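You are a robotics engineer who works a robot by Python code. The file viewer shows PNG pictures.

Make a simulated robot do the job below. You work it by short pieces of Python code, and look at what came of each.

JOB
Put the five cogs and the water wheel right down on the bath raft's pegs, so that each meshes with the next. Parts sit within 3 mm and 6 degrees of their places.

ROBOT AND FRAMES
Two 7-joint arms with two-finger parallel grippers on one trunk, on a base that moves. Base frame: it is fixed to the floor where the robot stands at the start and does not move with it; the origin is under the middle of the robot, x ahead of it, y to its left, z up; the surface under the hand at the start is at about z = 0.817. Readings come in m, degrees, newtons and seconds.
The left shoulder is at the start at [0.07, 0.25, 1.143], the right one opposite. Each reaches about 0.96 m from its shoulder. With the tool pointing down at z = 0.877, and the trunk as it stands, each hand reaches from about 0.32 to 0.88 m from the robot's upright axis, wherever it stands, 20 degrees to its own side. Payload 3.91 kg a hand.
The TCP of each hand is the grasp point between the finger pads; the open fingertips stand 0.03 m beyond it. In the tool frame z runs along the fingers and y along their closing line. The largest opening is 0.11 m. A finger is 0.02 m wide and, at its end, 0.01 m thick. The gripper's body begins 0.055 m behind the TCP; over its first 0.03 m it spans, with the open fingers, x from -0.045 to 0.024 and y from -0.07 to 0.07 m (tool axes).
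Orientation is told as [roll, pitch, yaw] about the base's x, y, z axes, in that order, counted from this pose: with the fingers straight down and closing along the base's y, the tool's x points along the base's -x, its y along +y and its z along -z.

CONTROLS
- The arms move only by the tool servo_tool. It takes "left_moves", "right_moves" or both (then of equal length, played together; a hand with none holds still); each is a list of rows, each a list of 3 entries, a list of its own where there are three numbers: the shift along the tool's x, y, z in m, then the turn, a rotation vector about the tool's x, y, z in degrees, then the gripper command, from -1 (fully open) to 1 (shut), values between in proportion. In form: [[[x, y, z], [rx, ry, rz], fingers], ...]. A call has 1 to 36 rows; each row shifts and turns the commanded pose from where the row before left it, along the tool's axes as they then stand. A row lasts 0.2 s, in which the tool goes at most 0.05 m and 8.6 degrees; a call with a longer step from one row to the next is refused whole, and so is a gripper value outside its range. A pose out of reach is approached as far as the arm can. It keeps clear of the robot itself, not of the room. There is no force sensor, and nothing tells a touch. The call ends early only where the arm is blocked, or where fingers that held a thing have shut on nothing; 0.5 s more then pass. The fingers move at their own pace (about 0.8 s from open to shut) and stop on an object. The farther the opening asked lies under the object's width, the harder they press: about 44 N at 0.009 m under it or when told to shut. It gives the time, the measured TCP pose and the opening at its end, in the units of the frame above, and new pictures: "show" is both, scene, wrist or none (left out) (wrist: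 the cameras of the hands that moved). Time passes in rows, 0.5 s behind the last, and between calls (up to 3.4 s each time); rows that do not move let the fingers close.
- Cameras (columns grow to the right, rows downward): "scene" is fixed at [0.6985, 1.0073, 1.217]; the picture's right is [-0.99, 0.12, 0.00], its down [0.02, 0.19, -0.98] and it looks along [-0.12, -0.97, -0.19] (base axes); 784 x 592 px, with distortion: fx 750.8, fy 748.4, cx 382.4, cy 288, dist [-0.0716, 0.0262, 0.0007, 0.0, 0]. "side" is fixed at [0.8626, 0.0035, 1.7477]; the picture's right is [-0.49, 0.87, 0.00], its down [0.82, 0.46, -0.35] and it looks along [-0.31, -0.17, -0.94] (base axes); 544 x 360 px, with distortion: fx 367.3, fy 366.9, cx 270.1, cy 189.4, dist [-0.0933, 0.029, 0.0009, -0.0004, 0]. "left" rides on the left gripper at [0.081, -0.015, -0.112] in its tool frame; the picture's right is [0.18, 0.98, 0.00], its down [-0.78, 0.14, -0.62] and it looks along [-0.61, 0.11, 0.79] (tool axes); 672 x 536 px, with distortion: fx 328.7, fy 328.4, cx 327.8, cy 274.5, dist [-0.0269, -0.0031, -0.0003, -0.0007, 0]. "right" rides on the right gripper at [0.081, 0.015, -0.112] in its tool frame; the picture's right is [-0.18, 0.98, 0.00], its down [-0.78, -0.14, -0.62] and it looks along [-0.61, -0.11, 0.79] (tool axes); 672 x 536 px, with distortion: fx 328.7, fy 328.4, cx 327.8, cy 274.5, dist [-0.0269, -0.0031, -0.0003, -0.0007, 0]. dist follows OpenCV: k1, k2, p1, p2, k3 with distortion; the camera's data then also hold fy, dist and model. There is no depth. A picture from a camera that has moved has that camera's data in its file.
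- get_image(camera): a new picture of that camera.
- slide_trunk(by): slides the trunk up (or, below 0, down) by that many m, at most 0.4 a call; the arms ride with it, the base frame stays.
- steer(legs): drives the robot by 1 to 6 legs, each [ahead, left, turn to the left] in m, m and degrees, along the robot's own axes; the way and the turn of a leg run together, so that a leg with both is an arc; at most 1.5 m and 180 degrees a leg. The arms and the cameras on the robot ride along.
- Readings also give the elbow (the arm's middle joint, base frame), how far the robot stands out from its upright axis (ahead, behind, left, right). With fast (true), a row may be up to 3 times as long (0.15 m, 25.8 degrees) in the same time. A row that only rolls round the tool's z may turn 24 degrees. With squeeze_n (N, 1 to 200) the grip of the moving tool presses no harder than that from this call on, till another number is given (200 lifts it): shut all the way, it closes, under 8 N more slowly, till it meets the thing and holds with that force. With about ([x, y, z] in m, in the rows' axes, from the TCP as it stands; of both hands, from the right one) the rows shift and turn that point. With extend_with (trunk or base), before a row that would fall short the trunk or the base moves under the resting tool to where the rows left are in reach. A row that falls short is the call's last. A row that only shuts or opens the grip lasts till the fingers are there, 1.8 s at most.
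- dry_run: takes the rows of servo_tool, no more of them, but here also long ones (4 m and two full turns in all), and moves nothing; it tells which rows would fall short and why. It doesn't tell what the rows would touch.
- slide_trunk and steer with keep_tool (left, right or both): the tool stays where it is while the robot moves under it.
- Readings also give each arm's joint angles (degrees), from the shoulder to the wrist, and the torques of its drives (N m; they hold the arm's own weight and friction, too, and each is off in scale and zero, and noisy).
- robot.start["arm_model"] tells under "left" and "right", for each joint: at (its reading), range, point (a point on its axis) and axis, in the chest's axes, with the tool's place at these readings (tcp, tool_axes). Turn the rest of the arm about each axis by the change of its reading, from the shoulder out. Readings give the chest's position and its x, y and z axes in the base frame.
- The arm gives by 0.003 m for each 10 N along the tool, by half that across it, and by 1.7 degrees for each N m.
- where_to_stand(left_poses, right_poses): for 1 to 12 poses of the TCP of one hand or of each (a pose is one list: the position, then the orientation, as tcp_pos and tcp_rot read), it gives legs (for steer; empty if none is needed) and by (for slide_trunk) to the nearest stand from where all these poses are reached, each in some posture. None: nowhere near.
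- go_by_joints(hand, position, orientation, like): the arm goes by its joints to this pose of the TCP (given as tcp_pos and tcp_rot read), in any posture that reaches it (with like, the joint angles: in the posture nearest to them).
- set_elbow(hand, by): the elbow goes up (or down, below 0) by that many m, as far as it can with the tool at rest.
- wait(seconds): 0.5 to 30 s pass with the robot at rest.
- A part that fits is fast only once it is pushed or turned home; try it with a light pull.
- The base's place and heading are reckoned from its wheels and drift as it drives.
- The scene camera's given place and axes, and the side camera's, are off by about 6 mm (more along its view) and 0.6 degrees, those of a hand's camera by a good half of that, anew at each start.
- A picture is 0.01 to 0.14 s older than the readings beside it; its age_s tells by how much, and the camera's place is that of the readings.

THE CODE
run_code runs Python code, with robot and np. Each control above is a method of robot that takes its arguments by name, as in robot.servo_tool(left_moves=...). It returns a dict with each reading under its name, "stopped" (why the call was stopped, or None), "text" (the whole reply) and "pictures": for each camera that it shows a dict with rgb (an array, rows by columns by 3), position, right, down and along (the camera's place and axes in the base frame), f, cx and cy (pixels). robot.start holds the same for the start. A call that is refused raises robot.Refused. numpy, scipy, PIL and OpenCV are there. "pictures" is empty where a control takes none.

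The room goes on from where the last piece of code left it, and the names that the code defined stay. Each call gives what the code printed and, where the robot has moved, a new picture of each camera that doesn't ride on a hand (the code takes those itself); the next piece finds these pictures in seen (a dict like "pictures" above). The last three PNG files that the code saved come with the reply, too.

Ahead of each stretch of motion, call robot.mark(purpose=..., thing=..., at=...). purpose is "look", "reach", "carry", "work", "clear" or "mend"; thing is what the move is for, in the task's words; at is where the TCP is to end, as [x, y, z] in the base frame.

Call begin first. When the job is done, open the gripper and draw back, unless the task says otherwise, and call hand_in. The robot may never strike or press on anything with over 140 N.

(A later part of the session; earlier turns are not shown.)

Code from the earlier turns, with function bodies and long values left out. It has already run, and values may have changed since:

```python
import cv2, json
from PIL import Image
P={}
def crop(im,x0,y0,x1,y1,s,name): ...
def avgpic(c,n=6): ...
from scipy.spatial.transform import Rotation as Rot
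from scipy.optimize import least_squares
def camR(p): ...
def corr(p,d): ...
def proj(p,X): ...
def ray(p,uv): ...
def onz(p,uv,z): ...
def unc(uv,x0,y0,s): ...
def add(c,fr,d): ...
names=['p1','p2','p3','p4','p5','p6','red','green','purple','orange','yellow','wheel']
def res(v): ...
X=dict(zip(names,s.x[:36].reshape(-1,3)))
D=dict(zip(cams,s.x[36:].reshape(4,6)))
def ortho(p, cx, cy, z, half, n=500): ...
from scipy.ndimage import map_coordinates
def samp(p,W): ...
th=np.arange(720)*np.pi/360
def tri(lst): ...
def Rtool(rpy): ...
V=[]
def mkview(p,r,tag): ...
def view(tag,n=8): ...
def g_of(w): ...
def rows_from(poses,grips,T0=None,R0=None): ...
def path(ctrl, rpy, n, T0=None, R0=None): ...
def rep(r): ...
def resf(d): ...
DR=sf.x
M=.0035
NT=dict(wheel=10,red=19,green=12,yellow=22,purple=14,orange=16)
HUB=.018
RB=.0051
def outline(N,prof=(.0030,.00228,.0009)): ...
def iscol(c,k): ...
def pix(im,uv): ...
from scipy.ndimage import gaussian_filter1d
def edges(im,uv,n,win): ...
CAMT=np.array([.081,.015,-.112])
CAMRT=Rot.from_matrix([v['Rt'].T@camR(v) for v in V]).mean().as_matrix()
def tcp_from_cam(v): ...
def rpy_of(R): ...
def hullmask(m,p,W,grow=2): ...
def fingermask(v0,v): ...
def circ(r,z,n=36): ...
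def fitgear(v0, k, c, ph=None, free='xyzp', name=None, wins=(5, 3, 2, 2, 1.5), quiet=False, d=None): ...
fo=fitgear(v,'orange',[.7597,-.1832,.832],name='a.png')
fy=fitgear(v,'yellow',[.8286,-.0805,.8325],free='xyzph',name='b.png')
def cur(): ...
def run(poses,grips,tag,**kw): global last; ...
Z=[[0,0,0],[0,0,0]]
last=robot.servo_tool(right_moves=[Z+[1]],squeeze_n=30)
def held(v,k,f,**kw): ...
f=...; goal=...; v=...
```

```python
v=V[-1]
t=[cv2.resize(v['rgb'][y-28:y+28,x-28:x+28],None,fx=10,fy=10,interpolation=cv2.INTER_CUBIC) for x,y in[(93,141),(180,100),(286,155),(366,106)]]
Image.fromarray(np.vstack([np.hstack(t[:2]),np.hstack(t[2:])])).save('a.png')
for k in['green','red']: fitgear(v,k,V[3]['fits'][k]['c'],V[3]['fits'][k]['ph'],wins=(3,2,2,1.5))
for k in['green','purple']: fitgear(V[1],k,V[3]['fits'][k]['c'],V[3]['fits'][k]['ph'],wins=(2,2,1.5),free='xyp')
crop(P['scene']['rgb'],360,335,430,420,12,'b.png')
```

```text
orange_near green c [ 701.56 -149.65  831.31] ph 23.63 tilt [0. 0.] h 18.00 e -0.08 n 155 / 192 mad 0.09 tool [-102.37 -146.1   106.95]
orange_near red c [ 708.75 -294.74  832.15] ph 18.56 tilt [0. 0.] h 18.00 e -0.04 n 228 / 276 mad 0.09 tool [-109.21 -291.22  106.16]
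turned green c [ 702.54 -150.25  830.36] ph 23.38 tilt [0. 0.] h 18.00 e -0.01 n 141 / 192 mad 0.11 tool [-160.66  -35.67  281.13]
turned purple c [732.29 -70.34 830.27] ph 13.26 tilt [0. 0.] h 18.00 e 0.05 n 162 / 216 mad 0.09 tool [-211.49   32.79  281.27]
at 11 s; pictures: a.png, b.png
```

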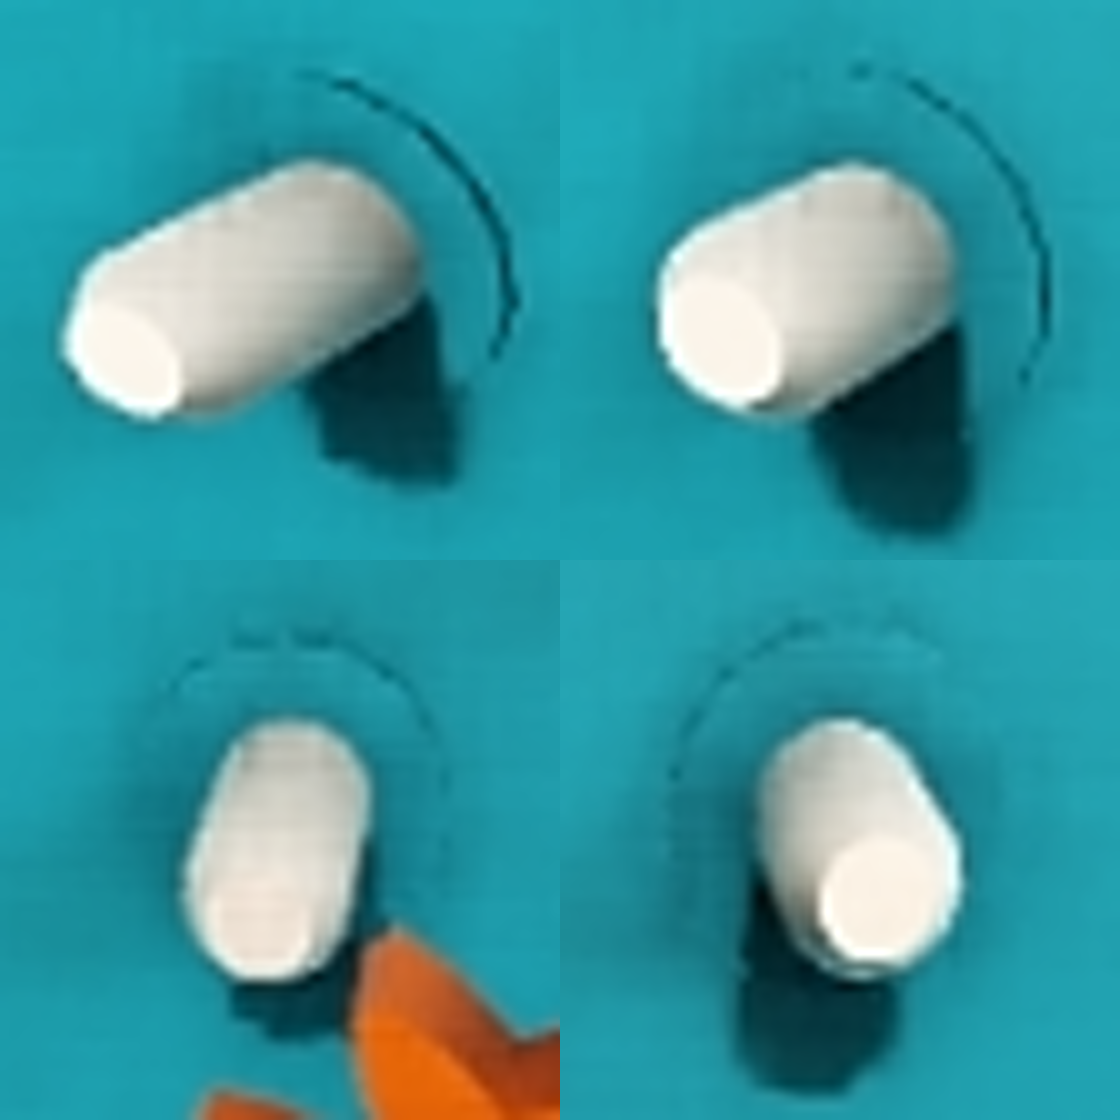

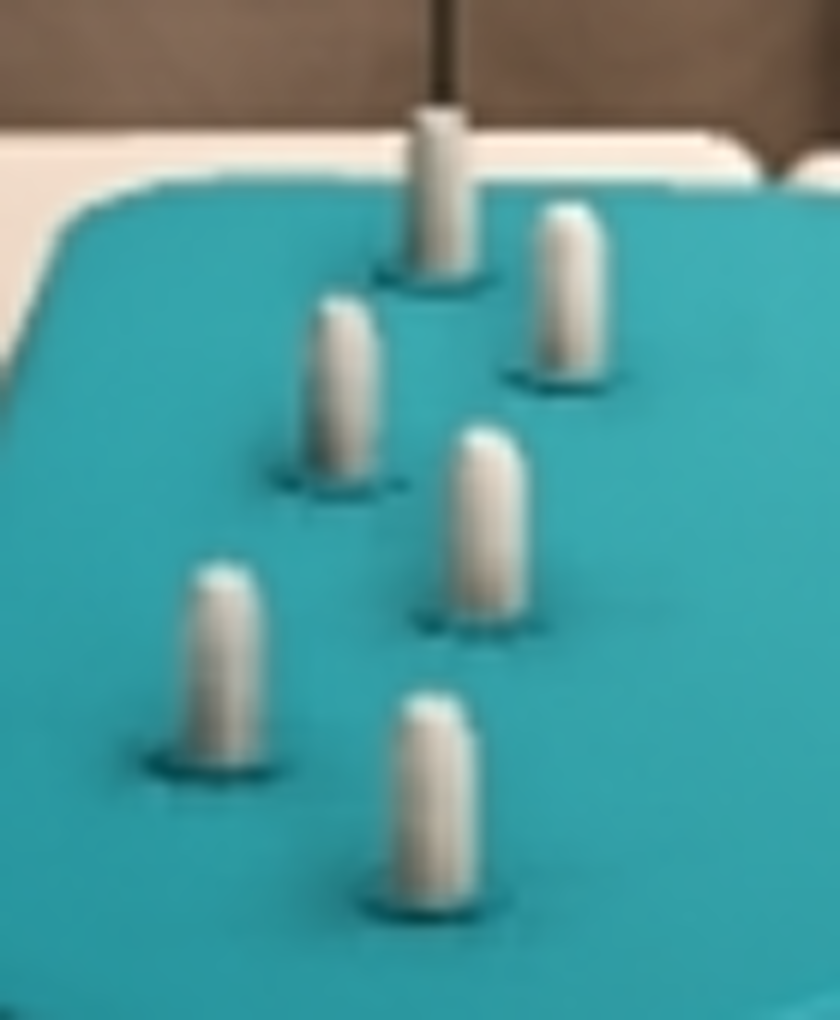

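```python
PEG={k:X[k][:2]+[.004,-.001] for k in names[:6]}; ZT=.867; SH=np.array([.0045,.003,.022,.004]) # r, tip r, length, taper
def gearobs(v0,k,f,d=None):
    v=corr(v0,DR if d is None else d); N=NT[k]; Po,No=outline(N); Pb,Nb=circ(RB,HUB,48); Pm=np.vstack([Po,Pb]); Nm=np.vstack([No,-Nb]); isb=np.arange(len(Pm))>=len(Po)
    R=Rot.from_rotvec([*f['tilt'],0],degrees=True).as_matrix()@Rot.from_euler('z',f['ph'],degrees=True).as_matrix(); W=Pm@R.T+f['c']; uv=proj(v,W)
    t=proj(v,W+1e-4*np.c_[-Nm[:,1],Nm[:,0],Nm[:,2]]@R.T)-uv; n=np.c_[t[:,1],-t[:,0]]; n/=np.linalg.norm(n,axis=1)[:,None]; n*=np.sign((n*(proj(v,W+1e-4*Nm@R.T)-uv)).sum(1))[:,None]
    e,g,ci,co_=edges(v['rgb'].astype(float),uv,n,1.2); fm=fingermask(v0,v); hm=fm.copy(); hullmask(hm,v,np.vstack([circ(.011,0)[0],circ(.011,HUB)[0]])+f['c'],1)
    u=np.round(uv).astype(int); ins=(u[:,0]>3)&(u[:,0]<668)&(u[:,1]>3)&(u[:,1]<530); u=np.clip(u,0,[671,535])
    ok=ins&(np.where(isb,fm[u[:,1],u[:,0]],hm[u[:,1],u[:,0]])==0)&(g>12)&iscol(ci,k)&(np.abs(((e-uv)*n).sum(1))<.7)
    return Pm[ok],e[ok],n[ok]
def pegobs(v0,k):
    v=corr(v0,DR); im=v['rgb'].astype(float); c=PEG[k]
    uv=proj(v,np.vstack([circ(.0045,ZT-.022)[0],circ(.004,ZT)[0]])+[*c,0])
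    if uv[:,0].min()<3 or uv[:,0].max()>668 or uv[:,1].min()<3 or uv[:,1].max()>340: return None
    wm=((im[...,0]>.75*im[...,1])&(im[...,2]>.62*im[...,0])&(im[...,1]>.75*im[...,0])).astype(np.uint8); wm=cv2.morphologyEx(wm,cv2.MORPH_OPEN,np.ones((3,3)))
    n_,lab,st,cen=cv2.connectedComponentsWithStats(wm); A=cv2.contourArea(cv2.convexHull(uv.astype(np.float32)))
    i=np.argmin(np.linalg.norm(cen-uv.mean(0),axis=1))
    if np.linalg.norm(cen[i]-uv.mean(0))>9 or not .55*A<st[i,4]<1.5*A: return None
    ct=max(cv2.findContours((lab==i).astype(np.uint8),cv2.RETR_EXTERNAL,cv2.CHAIN_APPROX_NONE)[0],key=len)[:,0].astype(float)
    ct=gaussian_filter1d(ct,1.5,axis=0,mode='wrap'); t=np.roll(ct,-1,0)-np.roll(ct,1,0); n=np.c_[t[:,1],-t[:,0]]; n/=np.linalg.norm(n,axis=1)[:,None]; n*=np.sign((n*(ct-cen[i])).sum())
    e,g,ci,co_=edges(im*[1,0,0],ct+.7*n,n,2); o=pix(im,e+2.5*n)
    ok=(g>8)&(o[:,0]<.5*o[:,1])&(o[:,2]>.9*o[:,1])
    return e[ok] if ok.sum()>15 else None
def pegres(v,e,c,zt,sh):
    d=ray(v,e); zs=np.r_[np.linspace(zt-sh[2],zt-sh[3],30),np.linspace(zt-sh[3],zt,8)]; rs=np.interp(zs,[zt-sh[3],zt],[sh[0],sh[1]])
    tt=(zs[None]-v['position'][2])/d[:,2:3]; q=v['position'][:2]+tt[...,None]*d[:,None,:2]-c
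    return (np.linalg.norm(q,axis=2)-rs).min(1)/tt[:,15]*328
OB=[] # (view index, kind, key, data)
def addpegs(i,ks=None):
    got=[]
    for k in ks or names[:6]:
        e=pegobs(V[i],k)
        if e is not None: OB.append((i,'peg',k,e)); got.append((k,len(e)))
    print(V[i]['tag'],got)
G={}
def addgear(i,k,key):
    f=V[i]['fits'][k]; OB.append((i,'gear',key,gearobs(V[i],k,f))); G.setdefault(key,np.r_[f['c'][:2]*1000,f['ph']])
for i in(0,1,5): addpegs(i)
addgear(3,'orange','orange');addgear(3,'yellow','yellow');addgear(3,'green','green');addgear(3,'purple','purple');addgear(3,'red','red')
addgear(2,'orange','orange');addgear(2,'yellow','yellow');addgear(2,'purple','purple');addgear(1,'green','green');addgear(1,'purple','purple');addgear(0,'red','red');addgear(5,'green','green');addgear(5,'red','red')
ZG=.831; VD={}
def vcam(i,d,dv):
    v=corr(V[i],d); R=Rot.from_rotvec(dv[3:],degrees=True).as_matrix()@camR(v); v['position']=v['position']+dv[:3]/1000; v['right'],v['down'],v['along']=R.T; return v
def BA():
    global ZT,SH,ZG,DR2
    vi=sorted({o[0] for o in OB}); gk=list(G); pk=list(PEG)
    x0=np.r_[np.degrees(DR[3:]),ZT*1000,ZG*1000,SH*1000,0,0,np.ravel([PEG[k]*1000 for k in pk]),np.ravel([G[k] for k in gk]),np.ravel([VD.get(i,np.zeros(6)) for i in vi])]
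    def un(x): return np.r_[DR[:3],np.radians(x[:3])],dict(zip(pk,x[11:23].reshape(-1,2)/1000)),dict(zip(gk,x[23:23+3*len(gk)].reshape(-1,3))),dict(zip(vi,x[23+3*len(gk):].reshape(-1,6)))
    def f(x,split=False):
        d,pg,gg,vd=un(x); C={i:vcam(i,d,vd[i]) for i in vi}; r=[]
        for i,kind,k,dat in OB:
            if kind=='peg': r.append((pegres(C[i],dat,pg[k],x[3]/1000,x[5:9]/1000)-x[9])/.6)
            else:
                Pm,e,n=dat; p_=360/NT[k]; ph=gg[k][2]+p_*np.round((V[i]['fits'][k]['ph']-gg[k][2])/p_)
                W=Pm@Rot.from_euler('z',ph,degrees=True).as_matrix().T+np.r_[gg[k][:2],x[4]]/1000
                r.append((((proj(C[i],W)-e)*n).sum(1)+x[10])/.6)
        if split: return r
        for i in vi: r.append(vd[i]/(np.array([4,4,.7,.1,.1,.5]) if i==0 else [.7,.7,.7,.1,.1,.1]))
        r.append(x[:3]/.4); r.append([x[9]/.2]); return np.concatenate(r)
    s=least_squares(f,x0,loss='soft_l1',max_nfev=25); d,pg,gg,vd=un(s.x); x=s.x
    PEG.update(pg); G.update(gg); VD.update(vd); ZT=x[3]/1000; ZG=x[4]/1000; SH=x[5:9]/1000; DR2=d
    print('rot',x[:3],'ZT,ZG',x[3:5],'shape',x[5:9],x[9:11]); print({k:(p*1000).round(2) for k,p in pg.items()}); print({k:g.round(2) for k,g in gg.items()})
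    for i in vi: print(i,V[i]['tag'],vd[i].round(2))
    print('gaps',[round(1000*np.linalg.norm(pg[pk[j]]-pg[pk[j+1]]),2) for j in range(5)]); print('rms',[(o[0],o[2],round(float(np.sqrt(np.mean(r**2))*.6),2)) for o,r in zip(OB,f(x,True))])
import time; t0=time.time(); BA(); print(time.time()-t0)
```

```text
start [('p1', 30), ('p2', 27), ('p3', 28), ('p4', 27), ('p5', 31), ('p6', 31)]
turned [('p1', 32), ('p2', 29), ('p3', 31), ('p4', 28), ('p5', 27), ('p6', 30)]
orange_near [('p3', 70), ('p4', 70), ('p5', 59), ('p6', 56)]
rot [-0.1642  0.291   0.1475] ZT,ZG [866.3089 830.7986] shape [ 5.0537  3.6742 21.6439  4.5376] [-0.672  -0.0828]
{'p1': array([ 521.9 , -223.81]), 'p2': array([ 511.06, -173.28]), 'p3': array([ 547.9, -132.3]), 'p4': array([537.48, -72.91]), 'p5': array([576.71, -22.67]), 'p6': array([558.55,  27.46])}
{'orange': array([ 761.34, -182.44,   -5.79]), 'yellow': array([830.91, -79.03,  -0.44]), 'green': array([ 700.67, -147.94,   -6.63]), 'purple': array([730.69, -68.01,  13.17]), 'red': array([ 708.06, -293.74,   -0.64])}
0 start [-1.9  -1.2   1.02 -0.   -0.1   0.02]
1 turned [-0.76  0.11 -0.52  0.03  0.06 -0.02]
2 orange_above [ 1.04 -0.39 -0.53  0.05 -0.01 -0.01]
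3 orange_at [ 1.6  -0.37 -0.07 -0.02  0.03  0.03]
5 orange_near [-1.61  1.11  0.39 -0.06  0.01 -0.  ]
gaps [np.float64(51.68), np.float64(55.11), np.float64(60.3), np.float64(63.74), np.float64(53.32)]
rms [(0, 'p1', 0.48), (0, 'p2', 0.59), (0, 'p3', 0.67), (0, 'p4', 0.66), (0, 'p5', 0.64), (0, 'p6', 0.61), (1, 'p1', 0.24), (1, 'p2', 0.34), (1, 'p3', 0.34), (1, 'p4', 0.66), (1, 'p5', 0.82), (1, 'p6', 0.62), (5, 'p3', 0.38), (5, 'p4', 0.32), (5, 'p5', 0.19), (5, 'p6', 0.4), (3, 'orange', 0.18), (3, 'yellow', 0.2), (3, 'green', 0.31), (3, 'purple', 0.27), (3, 'red', 0.23), (2, 'orange', 0.21), (2, 'yellow', 0.19), (2, 'purple', 0.26), (1, 'green', 0.21), (1, 'purple', 0.25), (0, 'red', 0.22), (5, 'green', 0.17), (5, 'red', 0.17)]
6.85491943359375
at 11 s; pictures: none, as the robot has not moved
```

```python
def pegplot(sel,name):
    tl=[]
    for i,kind,k,e in sel:
        v=vcam(i,DR2,VD[i]); c=np.r_[PEG[k],0]; uv=proj(v,np.vstack([circ(SH[0],ZT-SH[2])[0],circ(SH[0],ZT-SH[3])[0],circ(SH[1],ZT)[0]])+c)
        m=uv.mean(0); h=max(np.ptp(uv,axis=0))/2+8; S=170/h; A=np.array([[S,0,170-S*m[0]],[0,S,170-S*m[1]]]); b=cv2.warpAffine(v['rgb'],A,(340,340),flags=cv2.INTER_CUBIC)
        cv2.polylines(b,[cv2.convexHull(np.round((uv-m)*S+170).astype(np.int32)),np.round((uv[-36:]-m)*S+170).astype(np.int32)],True,(255,0,0),1)
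        for u in e: cv2.circle(b,tuple(np.round((u-m)*S+170).astype(int)),2,(0,0,255),-1)
        tl.append(b)
    while len(tl)%4: tl.append(0*tl[0])
    Image.fromarray(np.vstack([np.hstack(tl[j:j+4]) for j in range(0,len(tl),4)])).save(name)
pegplot([o for o in OB if o[1]=='peg'],'a.png')
```

```text
at 11 s; pictures: a.png
```

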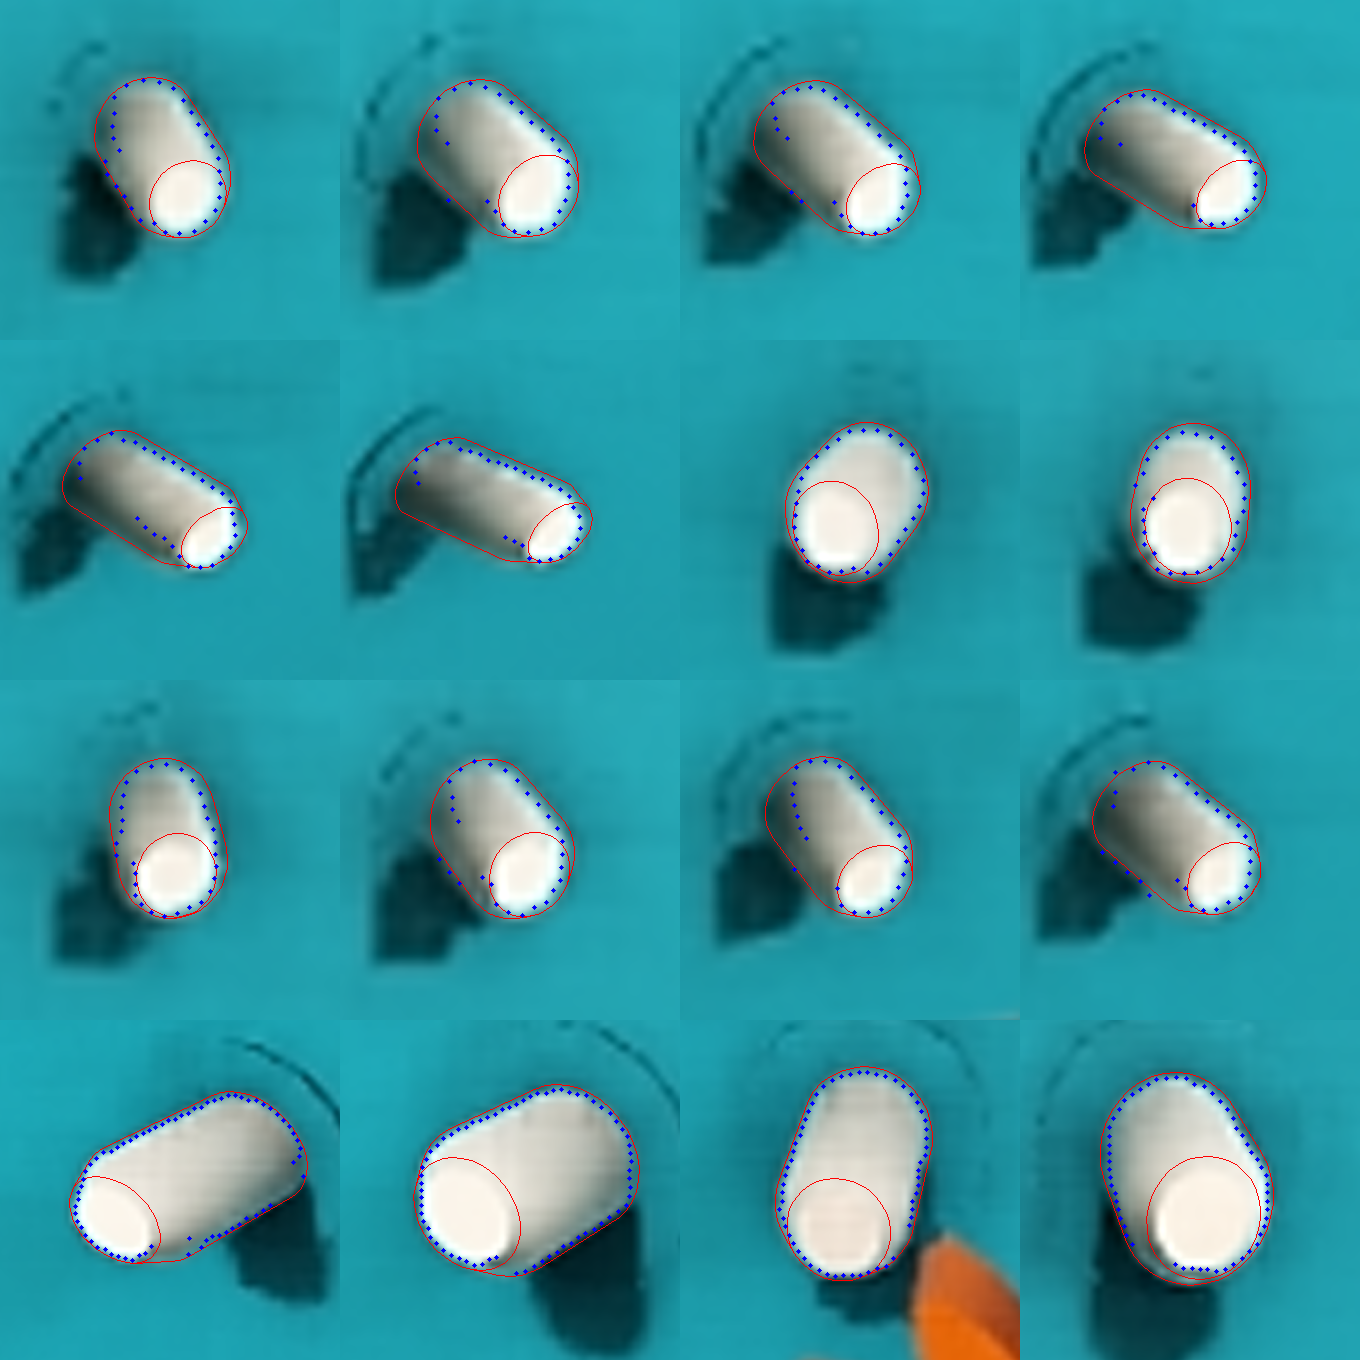

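```python
def pegobs(v0,k,v=None):
    v=v or corr(v0,DR2); im=v['rgb'].astype(float); c=PEG[k]
    uv=proj(v,np.vstack([circ(.0045,ZT-.022)[0],circ(.004,ZT)[0]])+[*c,0])
    if uv[:,0].min()<3 or uv[:,0].max()>668 or uv[:,1].min()<3 or uv[:,1].max()>340: return None
    wm=((im[...,0]>.7*im[...,1])&(im[...,2]>.62*im[...,0])&(im[...,1]>.75*im[...,0])&(fingermask(v0,corr(v0,DR))==0)).astype(np.uint8); wm=cv2.morphologyEx(wm,cv2.MORPH_OPEN,np.ones((3,3)))
    n_,lab,st,cen=cv2.connectedComponentsWithStats(wm); A=cv2.contourArea(cv2.convexHull(uv.astype(np.float32)))
    i=np.argmin(np.linalg.norm(cen-uv.mean(0),axis=1))
    if np.linalg.norm(cen[i]-uv.mean(0))>12 or not .5*A<st[i,4]<1.6*A: return None
    ct=max(cv2.findContours((lab==i).astype(np.uint8),cv2.RETR_EXTERNAL,cv2.CHAIN_APPROX_NONE)[0],key=len)[:,0].astype(float)
    ct=gaussian_filter1d(ct,1.5,axis=0,mode='wrap'); t=np.roll(ct,-1,0)-np.roll(ct,1,0); n=np.c_[t[:,1],-t[:,0]]; n/=np.linalg.norm(n,axis=1)[:,None]+1e-9; n*=np.sign((n*(ct-cen[i])).sum())
    s=np.arange(-2,4,.05); cc=pix(im,ct[:,None]+n[:,None]*s[None,:,None]); ra=cc[...,0]/(cc[...,1]+1); j=(ra<.66).argmax(1); e=ct+n*s[j][:,None]; o=pix(im,e+2.5*n)
    ok=(j>0)&(o[:,0]<.5*o[:,1])&(o[:,2]>.9*o[:,1])
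    return e[ok] if ok.sum()>15 else None
OB=[o for o in OB if o[1]!='peg']
for i in(0,1,5): addpegs(i)
BA(); pegplot([o for o in OB if o[1]=='peg'][8:],'a.png')
```

```text
start [('p1', 32), ('p2', 33), ('p3', 34), ('p4', 36), ('p5', 37), ('p6', 42)]
turned [('p1', 32), ('p2', 31), ('p3', 32), ('p4', 33), ('p5', 30), ('p6', 34)]
orange_near [('p3', 81), ('p4', 74), ('p5', 59), ('p6', 61)]
rot [-0.196   0.3149  0.0694] ZT,ZG [866.0289 830.8995] shape [ 4.941   3.743  21.1204  3.8667] [-0.4721 -0.0817]
{'p1': array([ 522.32, -224.16]), 'p2': array([ 511.43, -173.67]), 'p3': array([ 548.16, -132.71]), 'p4': array([537.66, -73.24]), 'p5': array([576.9 , -22.92]), 'p6': array([558.67,  27.22])}
{'orange': array([ 761.69, -182.41,   -5.7 ]), 'yellow': array([831.09, -78.89,  -0.34]), 'green': array([ 700.96, -148.  ,   -6.55]), 'purple': array([730.85, -68.04,  13.26]), 'red': array([ 708.58, -293.81,   -0.55])}
0 start [-1.81 -1.28  0.81 -0.02 -0.13 -0.  ]
1 turned [-1.1   0.23 -0.67 -0.    0.01 -0.05]
2 orange_above [ 1.36 -0.38 -0.42  0.07  0.01  0.01]
3 orange_at [ 1.89 -0.45  0.02  0.01  0.04  0.04]
5 orange_near [-1.54  0.8   0.32 -0.04  0.02  0.  ]
gaps [np.float64(51.65), np.float64(55.02), np.float64(60.39), np.float64(63.81), np.float64(53.35)]
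rms [(3, 'orange', 0.18), (3, 'yellow', 0.2), (3, 'green', 0.31), (3, 'purple', 0.27), (3, 'red', 0.23), (2, 'orange', 0.21), (2, 'yellow', 0.19), (2, 'purple', 0.26), (1, 'green', 0.2), (1, 'purple', 0.25), (0, 'red', 0.22), (5, 'green', 0.17), (5, 'red', 0.17), (0, 'p1', 0.38), (0, 'p2', 0.34), (0, 'p3', 0.34), (0, 'p4', 0.5), (0, 'p5', 0.45), (0, 'p6', 0.51), (1, 'p1', 0.26), (1, 'p2', 0.22), (1, 'p3', 0.3), (1, 'p4', 0.29), (1, 'p5', 0.42), (1, 'p6', 0.29), (5, 'p3', 0.26), (5, 'p4', 0.28), (5, 'p5', 0.23), (5, 'p6', 0.25)]
at 11 s; pictures: a.png
```

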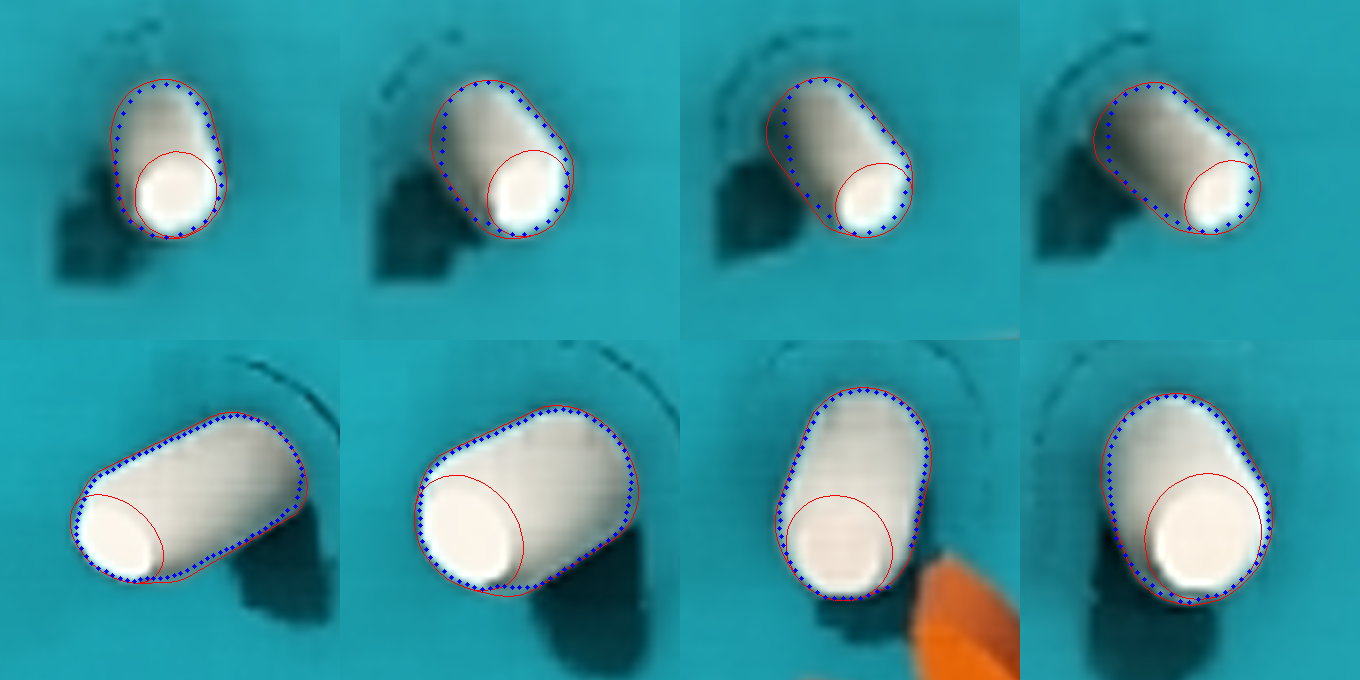

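```python
c2=vcam(2,DR2,VD[2])
for a,b in[((738,113),(686,78)),((594,128),(544,96)),((448,188),(399,151)),((313,282),(275,242))]:
    w=onz(c2,[unc(a,425,125,7)],ZG)[0]; print('thick',least_squares(lambda h:proj(c2,w-[0,0,h[0]/1000])[0]-unc(b,425,125,7),[10.]).x)
def gworld(i,k):
    f=V[i]['fits'][k]; c0=corr(V[i],DR); c=vcam(i,DR2,VD[i]); dR=camR(c)@camR(c0).T
    R=dR@Rot.from_rotvec([*f['tilt'],0],degrees=True).as_matrix()@Rot.from_euler('z',f['ph'],degrees=True).as_matrix()
    return c['position']+camR(c)@f['cam'], np.degrees(np.arctan2(R[1,0],R[0,0])), np.degrees([-R[1,2],R[0,2]])
gw=gworld(5,'orange'); print(gw)
d=np.r_[PEG['p6'],ZT+.010+.005]-gw[0]; print(d)
T,R=cur(); goal=T+d
v=run(path([goal+[0,0,.012],goal],[0,0,0],5,*V[-1]['goal']),1,'orange_over',frm=V[-1]['goal'])
f=held(v,'orange',f); addpegs(6); BA(); gw=gworld(6,'orange'); print(gw,'err',(gw[0]-np.r_[PEG['p6'],ZT+.01])*1000)
crop(v['rgb'],0,0,672,400,2,'a.png'); crop(avgpic('scene',2)[0]['rgb'],350,345,440,425,11,'b.png')
```

```text
thick [9.2179]
thick [9.384]
thick [10.4075]
thick [9.7829]
(array([ 0.5987, -0.0011,  0.905 ]), np.float64(-2.3212869077108698), array([-0.2872,  0.148 ]))
[-0.0401  0.0283 -0.0239]
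t 13.1 stop None pos [0.5573, 0.0257, 0.9146] rot [0.0, 0.0, 0.2] w 0.0196
 q [80.1, 36.6, -82.9, 108.4, -97.4, 93.5, -93.0] tau [20.13, 1.05, 10.74, 1.48, -0.02, -0.01, 0.12] chest [0.0056, 0.0007, 1.1414] [0.004, -0.0021, 16.1]
 goal [558.7683  24.5849 914.2636] [ 0.  0. -0.] camTCP [556.56  22.83 913.49] [ 0.02 -0.06  0.13]
orange_over orange c [557.71  23.99 879.92] ph 20.08 tilt [-0.5   0.19] h 18.00 e -0.11 n 154 / 240 mad 0.13 tool [-1.12  1.15 33.57]
orange_over [('p3', 80), ('p4', 76), ('p5', 61)]
rot [-0.199   0.3497 -0.0134] ZT,ZG [866.6495 830.9109] shape [ 4.9272  3.4802 21.8008  4.2951] [-0.4787 -0.083 ]
{'p1': array([ 522.92, -224.53]), 'p2': array([ 511.98, -174.07]), 'p3': array([ 548.65, -133.07]), 'p4': array([538.08, -73.71]), 'p5': array([577.25, -23.39]), 'p6': array([558.93,  26.7 ])}
{'orange': array([ 762.2 , -182.56,   -5.61]), 'yellow': array([831.45, -78.95,  -0.26]), 'green': array([ 701.43, -148.24,   -6.46]), 'purple': array([731.2 , -68.25,  13.35]), 'red': array([ 709.26, -294.03,   -0.47])}
0 start [-1.12 -1.62  0.88 -0.02 -0.13 -0.03]
1 turned [-0.64  0.04 -0.83 -0.02 -0.   -0.07]
2 orange_above [ 1.88 -0.53 -0.42  0.09  0.01  0.01]
3 orange_at [ 2.38 -0.7   0.02  0.03  0.04  0.04]
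5 orange_near [-1.24  0.29  0.21 -0.03  0.01 -0.01]
6 orange_over [-0.22  2.05  0.13 -0.01  0.01  0.04]
gaps [np.float64(51.63), np.float64(55.01), np.float64(60.3), np.float64(63.76), np.float64(53.34)]
rms [(3, 'orange', 0.18), (3, 'yellow', 0.2), (3, 'green', 0.31), (3, 'purple', 0.27), (3, 'red', 0.23), (2, 'orange', 0.21), (2, 'yellow', 0.19), (2, 'purple', 0.26), (1, 'green', 0.21), (1, 'purple', 0.25), (0, 'red', 0.22), (5, 'green', 0.17), (5, 'red', 0.17), (0, 'p1', 0.39), (0, 'p2', 0.33), (0, 'p3', 0.34), (0, 'p4', 0.5), (0, 'p5', 0.46), (0, 'p6', 0.51), (1, 'p1', 0.26), (1, 'p2', 0.22), (1, 'p3', 0.3), (1, 'p4', 0.3), (1, 'p5', 0.43), (1, 'p6', 0.3), (5, 'p3', 0.24), (5, 'p4', 0.29), (5, 'p5', 0.24), (5, 'p6', 0.26), (6, 'p3', 0.22), (6, 'p4', 0.25), (6, 'p5', 0.19)]
(array([0.5578, 0.0269, 0.8801]), np.float64(-2.212109889440214), array([-0.2682,  0.0833])) err [-1.1357  0.2277  3.4934]
at 13 s; pictures: scene, side, a.png, b.png
```

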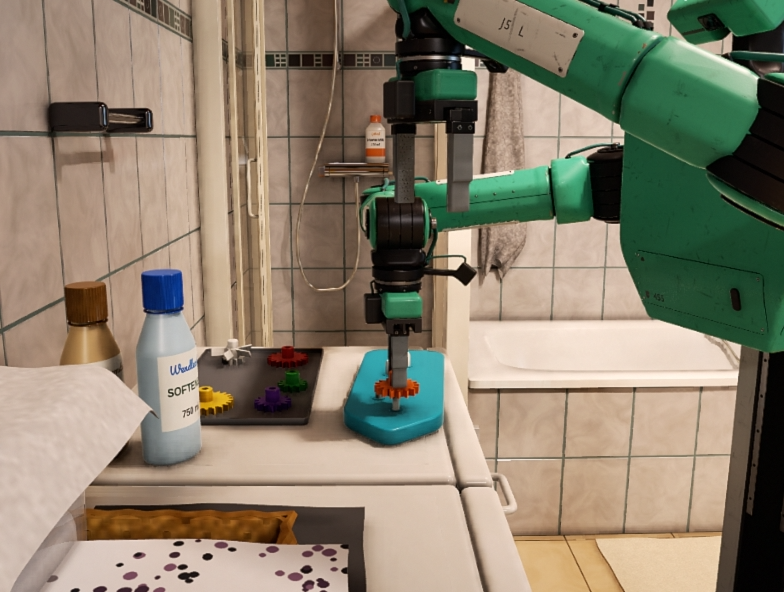

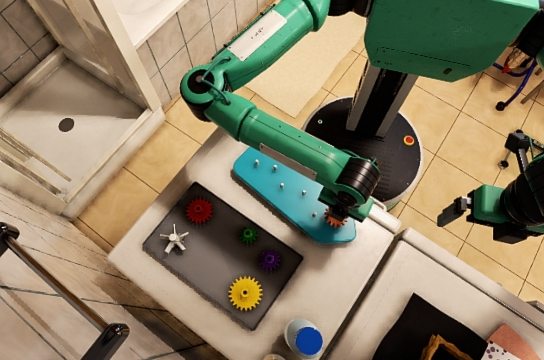

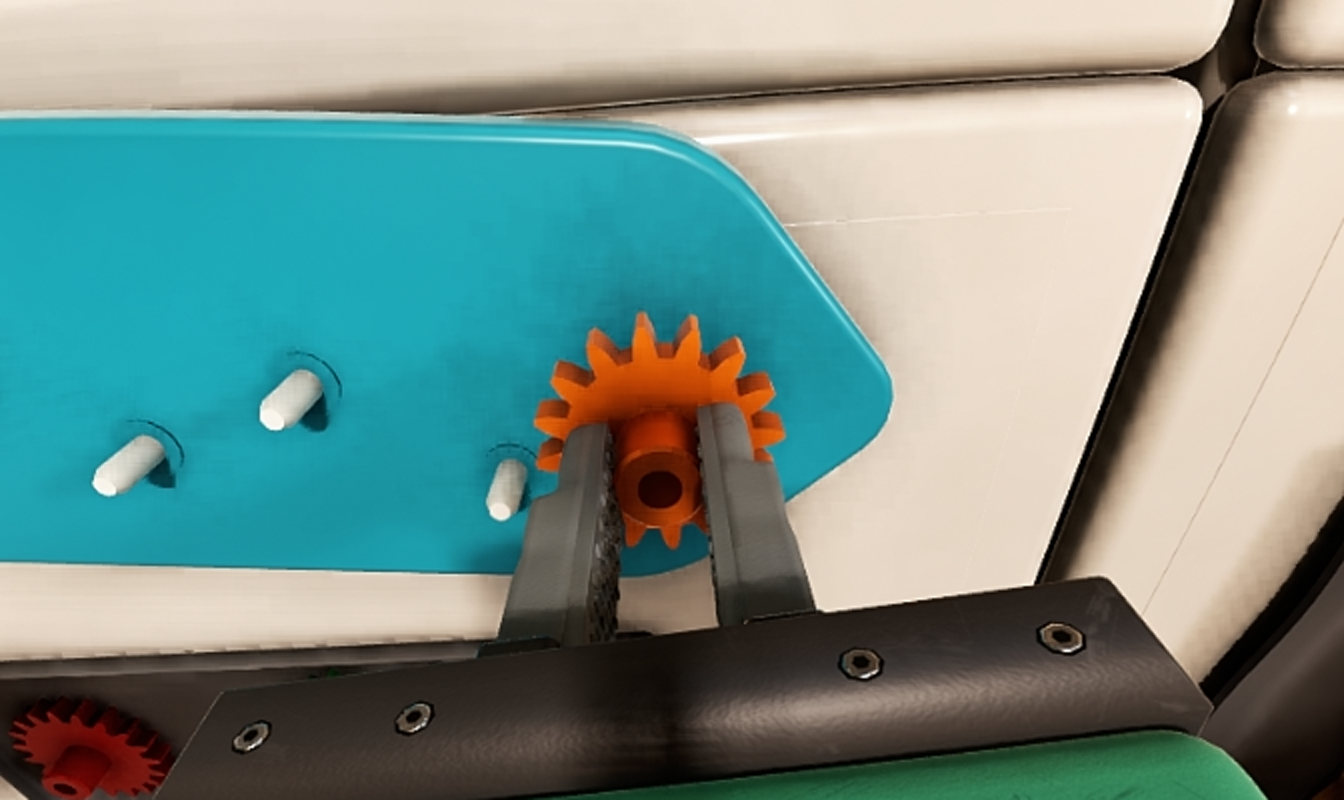

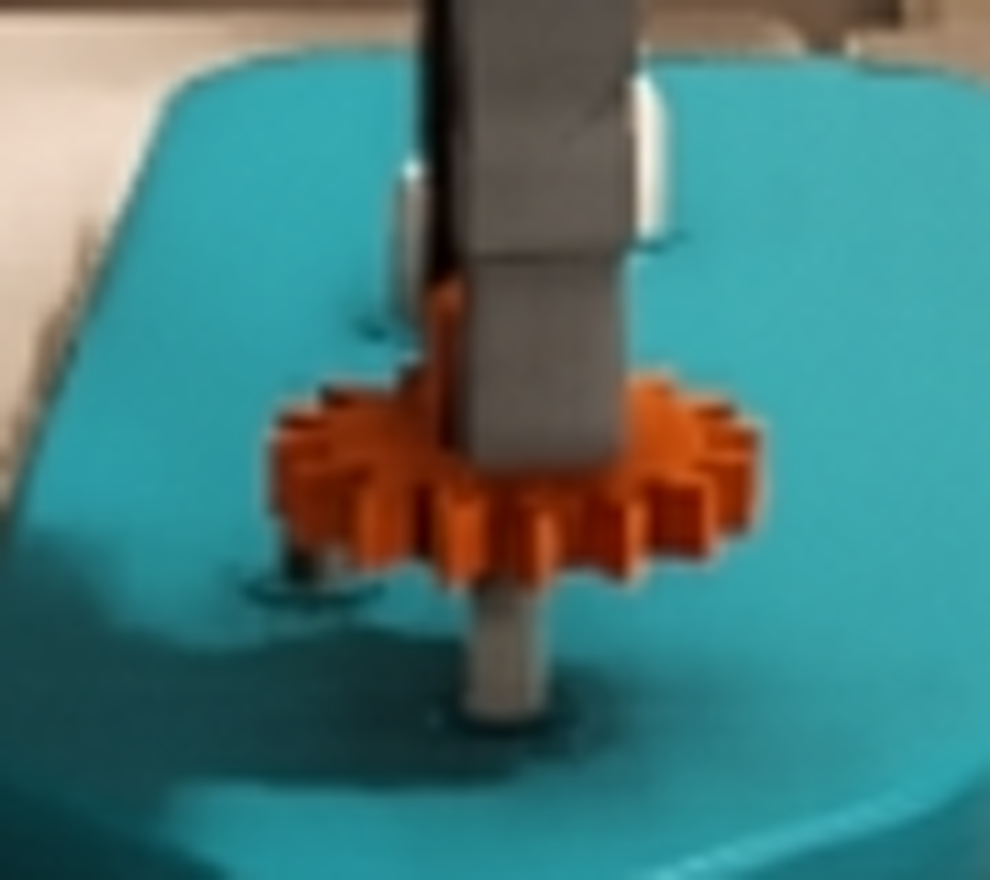

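```python
def insert(dxy,dz,tag,dyaw=0,fr=(.04,.2,.45,.72,.92,1)):
    T,R=cur(); R2=Rot.from_euler('z',dyaw,degrees=True).as_matrix()@R
    return run([(T+[dxy[0]/1000,dxy[1]/1000,-dz/1000*u],R2) for u in fr],1,tag)
def locate(i,quiet=False):
    ob=[o for o in OB if o[0]==i]
    def f(x):
        C=vcam(i,DR2,x); r=[]
        for _,kind,k,dat in ob:
            if kind=='peg': r.append((pegres(C,dat,PEG[k],ZT,SH)+.47)/.6)
        return np.concatenate(r+[x/[1.5,1.5,.8,.1,.1,.1]])
    s=least_squares(f,np.zeros(6),loss='soft_l1'); VD[i]=s.x; print(' loc',s.x.round(2),'rms %.2f'%(np.sqrt(np.mean(s.fun**2))*.6))
v=insert((1.1,-.2),25.8,'orange_down'); i=len(V)-1
f=held(v,'orange',f); addpegs(i); locate(i); gw=gworld(i,'orange'); print(gw,'err',(gw[0]-np.r_[PEG['p6'],ZT+.01-.022])*1000)
crop(v['rgb'],0,0,672,400,2,'a.png'); crop(avgpic('scene',2)[0]['rgb'],350,345,440,425,11,'b.png')
```

```text
t 14.6 stop None pos [0.5586, 0.0238, 0.8884] rot [0.0, 0.0, 0.2] w 0.0196
 q [78.0, 36.5, -84.2, 107.7, -99.8, 91.6, -93.5] tau [20.01, 0.71, 10.71, 1.51, 0.04, -0.03, 0.14] chest [0.0056, 0.0007, 1.1414] [0.004, -0.0021, 16.1]
 goal [557.6591  22.6261 887.6852] [ 0.02 -0.06  0.13] camTCP [558.05  24.28 887.37] [-0.03 -0.12  0.09]
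orange_down orange c [559.38  25.4  853.56] ph 20.08 tilt [-0.47  0.19] h 18.00 e -0.08 n 159 / 240 mad 0.15 tool [-1.26  1.14 33.81]
orange_down [('p3', 95), ('p4', 90), ('p5', 71)]
 loc [-0.73  0.36  0.64 -0.03  0.08  0.1 ] rms 0.27
(array([0.5588, 0.0267, 0.8542]), np.float64(-2.1484866331941324), array([-0.2529,  0.1591])) err [-0.1289  0.0086 -0.4507]
at 15 s; pictures: scene, side, a.png, b.png
```

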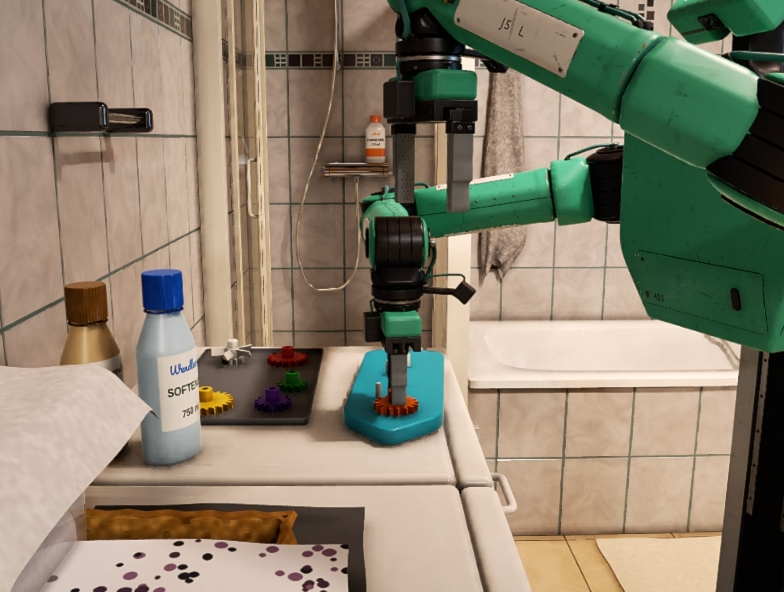

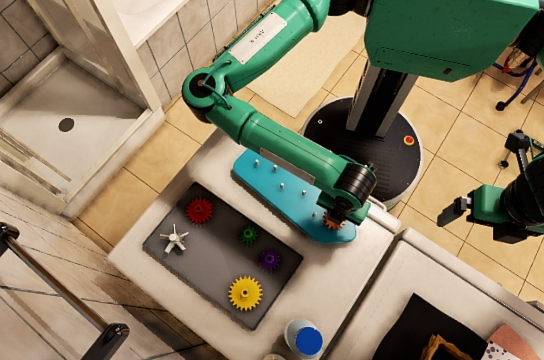

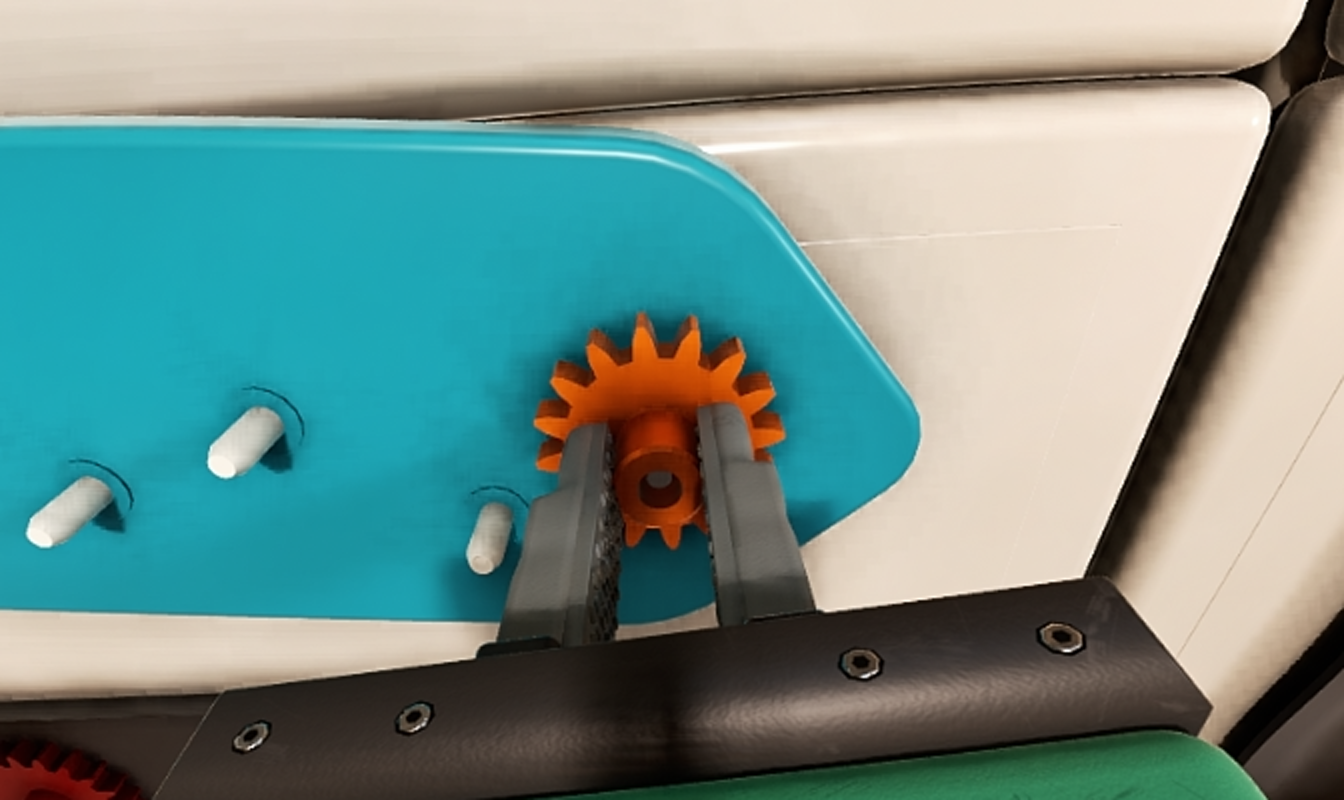

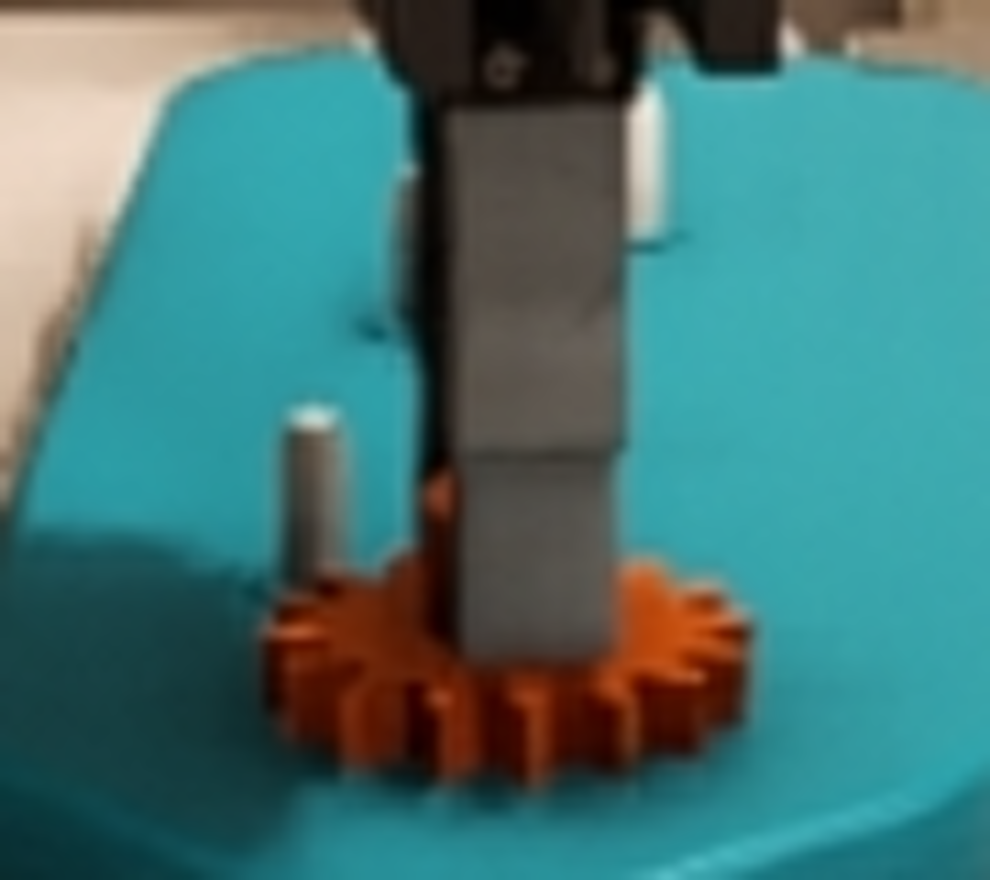

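```python
WO=g_of(.044)
robot.mark(purpose='clear',thing='orange cog',at=(cur()[0]+[0,0,.04]).tolist())
last=robot.servo_tool(right_moves=[Z+[WO]]); rep(last)
v=view('orange_free'); i=len(V)-1
f=held(v,'orange',f); addpegs(i); locate(i); gw=gworld(i,'orange'); print(gw,'err',(gw[0]-np.r_[PEG['p6'],ZT+.01-.022])*1000)
PL={'orange':gw}
def sidefind(k):
    p=corr(robot.get_image(camera='side')['pictures']['side'],D['side']); im=p['rgb'].astype(float)
    m=iscol(im.reshape(-1,3),k).reshape(im.shape[:2]).astype(np.uint8); roi=np.zeros_like(m); cv2.fillConvexPoly(roi,np.array([[195,175],[310,257],[252,335],[136,246]]),1)
    m=cv2.morphologyEx(m*roi,cv2.MORPH_CLOSE,np.ones((5,5))); n_,lab,st,cen=cv2.connectedComponentsWithStats(m); j=1+st[1:,4].argmax()
    return onz(p,[cen[j]],.832)[0],st[j,4]
for k in['purple','yellow','green','red']: print(k,sidefind(k),X[k])
if np.linalg.norm((sidefind('purple')[0]-X['purple'])[:2])<.005:
    T,R=cur(); goal=np.array([.7285,-.0695,.895])
    robot.mark(purpose='reach',thing='purple cog',at=[goal[0],goal[1],.864])
    v=run(path([T+[0,0,.085],goal+[-.01,.005,.06],goal],[0,0,0],10,T,R),WO,'purple_above')
    f=fitgear(v,'purple',[.729,-.0685,.8305],13.2)
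    crop(v['rgb'],0,0,672,400,2,'a.png')
```

```text
t 15.1 stop None pos [0.5583, 0.0253, 0.8861] rot [0.0, 0.1, 0.2] w 0.0435
 q [77.9, 36.4, -84.2, 107.6, -99.8, 91.5, -93.6] tau [19.99, 0.42, 10.76, 0.75, 0.08, 0.08, 0.18] chest [0.0056, 0.0007, 1.1414] [0.004, -0.0021, 16.1]
orange_free orange c [559.13  26.38 854.13] ph 20.11 tilt [-0.44  0.25] h 18.00 e -0.10 n 166 / 240 mad 0.12 tool [-1.15  0.99 32.59]
orange_free [('p3', 96), ('p4', 91)]
 loc [-0.6  -0.69 -0.1   0.05  0.01  0.03] rms 0.25
(array([0.5588, 0.0267, 0.8541]), np.float64(-2.1948839834616423), array([-0.1426,  0.139 ])) err [-0.0866  0.0056 -0.537 ]
purple (array([ 0.7291, -0.0646,  0.832 ]), np.int32(192)) [ 0.7267 -0.0707  0.8502]
yellow (array([ 0.8273, -0.0805,  0.832 ]), np.int32(918)) [ 0.8259 -0.0807  0.8508]
green (array([ 0.6961, -0.1456,  0.832 ]), np.int32(139)) [ 0.6964 -0.1494  0.8505]
red (array([ 0.7044, -0.2933,  0.832 ]), np.int32(495)) [ 0.7034 -0.2942  0.8502]
at 15 s; pictures: scene, side
```

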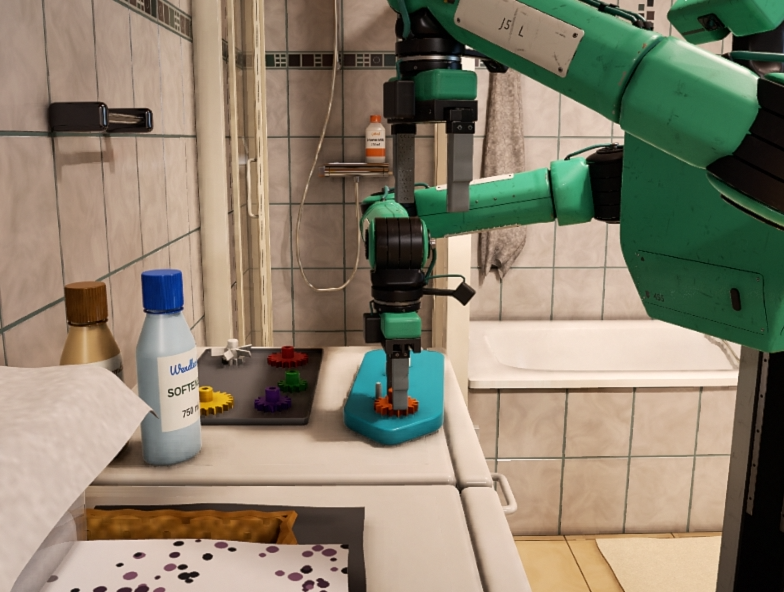

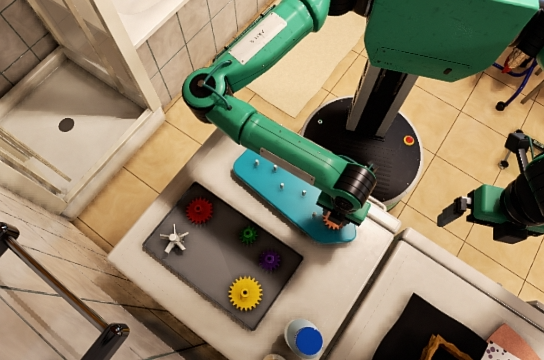

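```python
ZS=.8541; PG=dict(orange='p6',purple='p5',yellow='p4',green='p3',red='p2',wheel='p1')
def wrap(a,p): return (a+p/2)%p-p/2
def want(k,nb):
    d=PEG[PG[k]]-PL[nb][0][:2]; al=np.degrees(np.arctan2(d[1],d[0])); return al+180-(180-NT[nb]*(al-PL[nb][1]))/NT[k]
print('turn needed',wrap(want('purple','orange')-13.3,360/14))
T,R=cur(); goal=np.array([.7285,-.0695,.895])
robot.mark(purpose='reach',thing='purple cog',at=[goal[0],goal[1],.864])
v=run(path([T+[0,0,.085],goal+[-.01,.005,.06],goal],[0,0,0],10,T,R),WO,'purple_above')
crop(v['rgb'],0,0,672,400,2,'a.png')
f=fitgear(v,'purple',[.729,-.0685,.8305],13.2)
```

```text
turn needed 6.710737645785525
t 17.6 stop None pos [0.7279, -0.0705, 0.8969] rot [0.1, -0.2, 0.2] w 0.0435
 q [80.0, 40.5, -81.8, 82.0, -98.1, 90.3, -123.3] tau [22.8, 2.44, 10.6, 1.22, -0.06, 0.03, 0.17] chest [0.0059, 0.0004, 1.1414] [0.004, -0.0021, 16.1]
 goal [728.5 -69.5 895. ] [-0.  0.  0.] camTCP [729.76 -70.38 895.13] [ 0.07 -0.11  0.19]
purple_above purple c [731.36 -68.83 829.89] ph 13.22 tilt [0. 0.] h 18.00 e -0.14 n 196 / 216 mad 0.13 tool [-1.48  1.47 65.24]
at 18 s; pictures: scene, side, a.png
```

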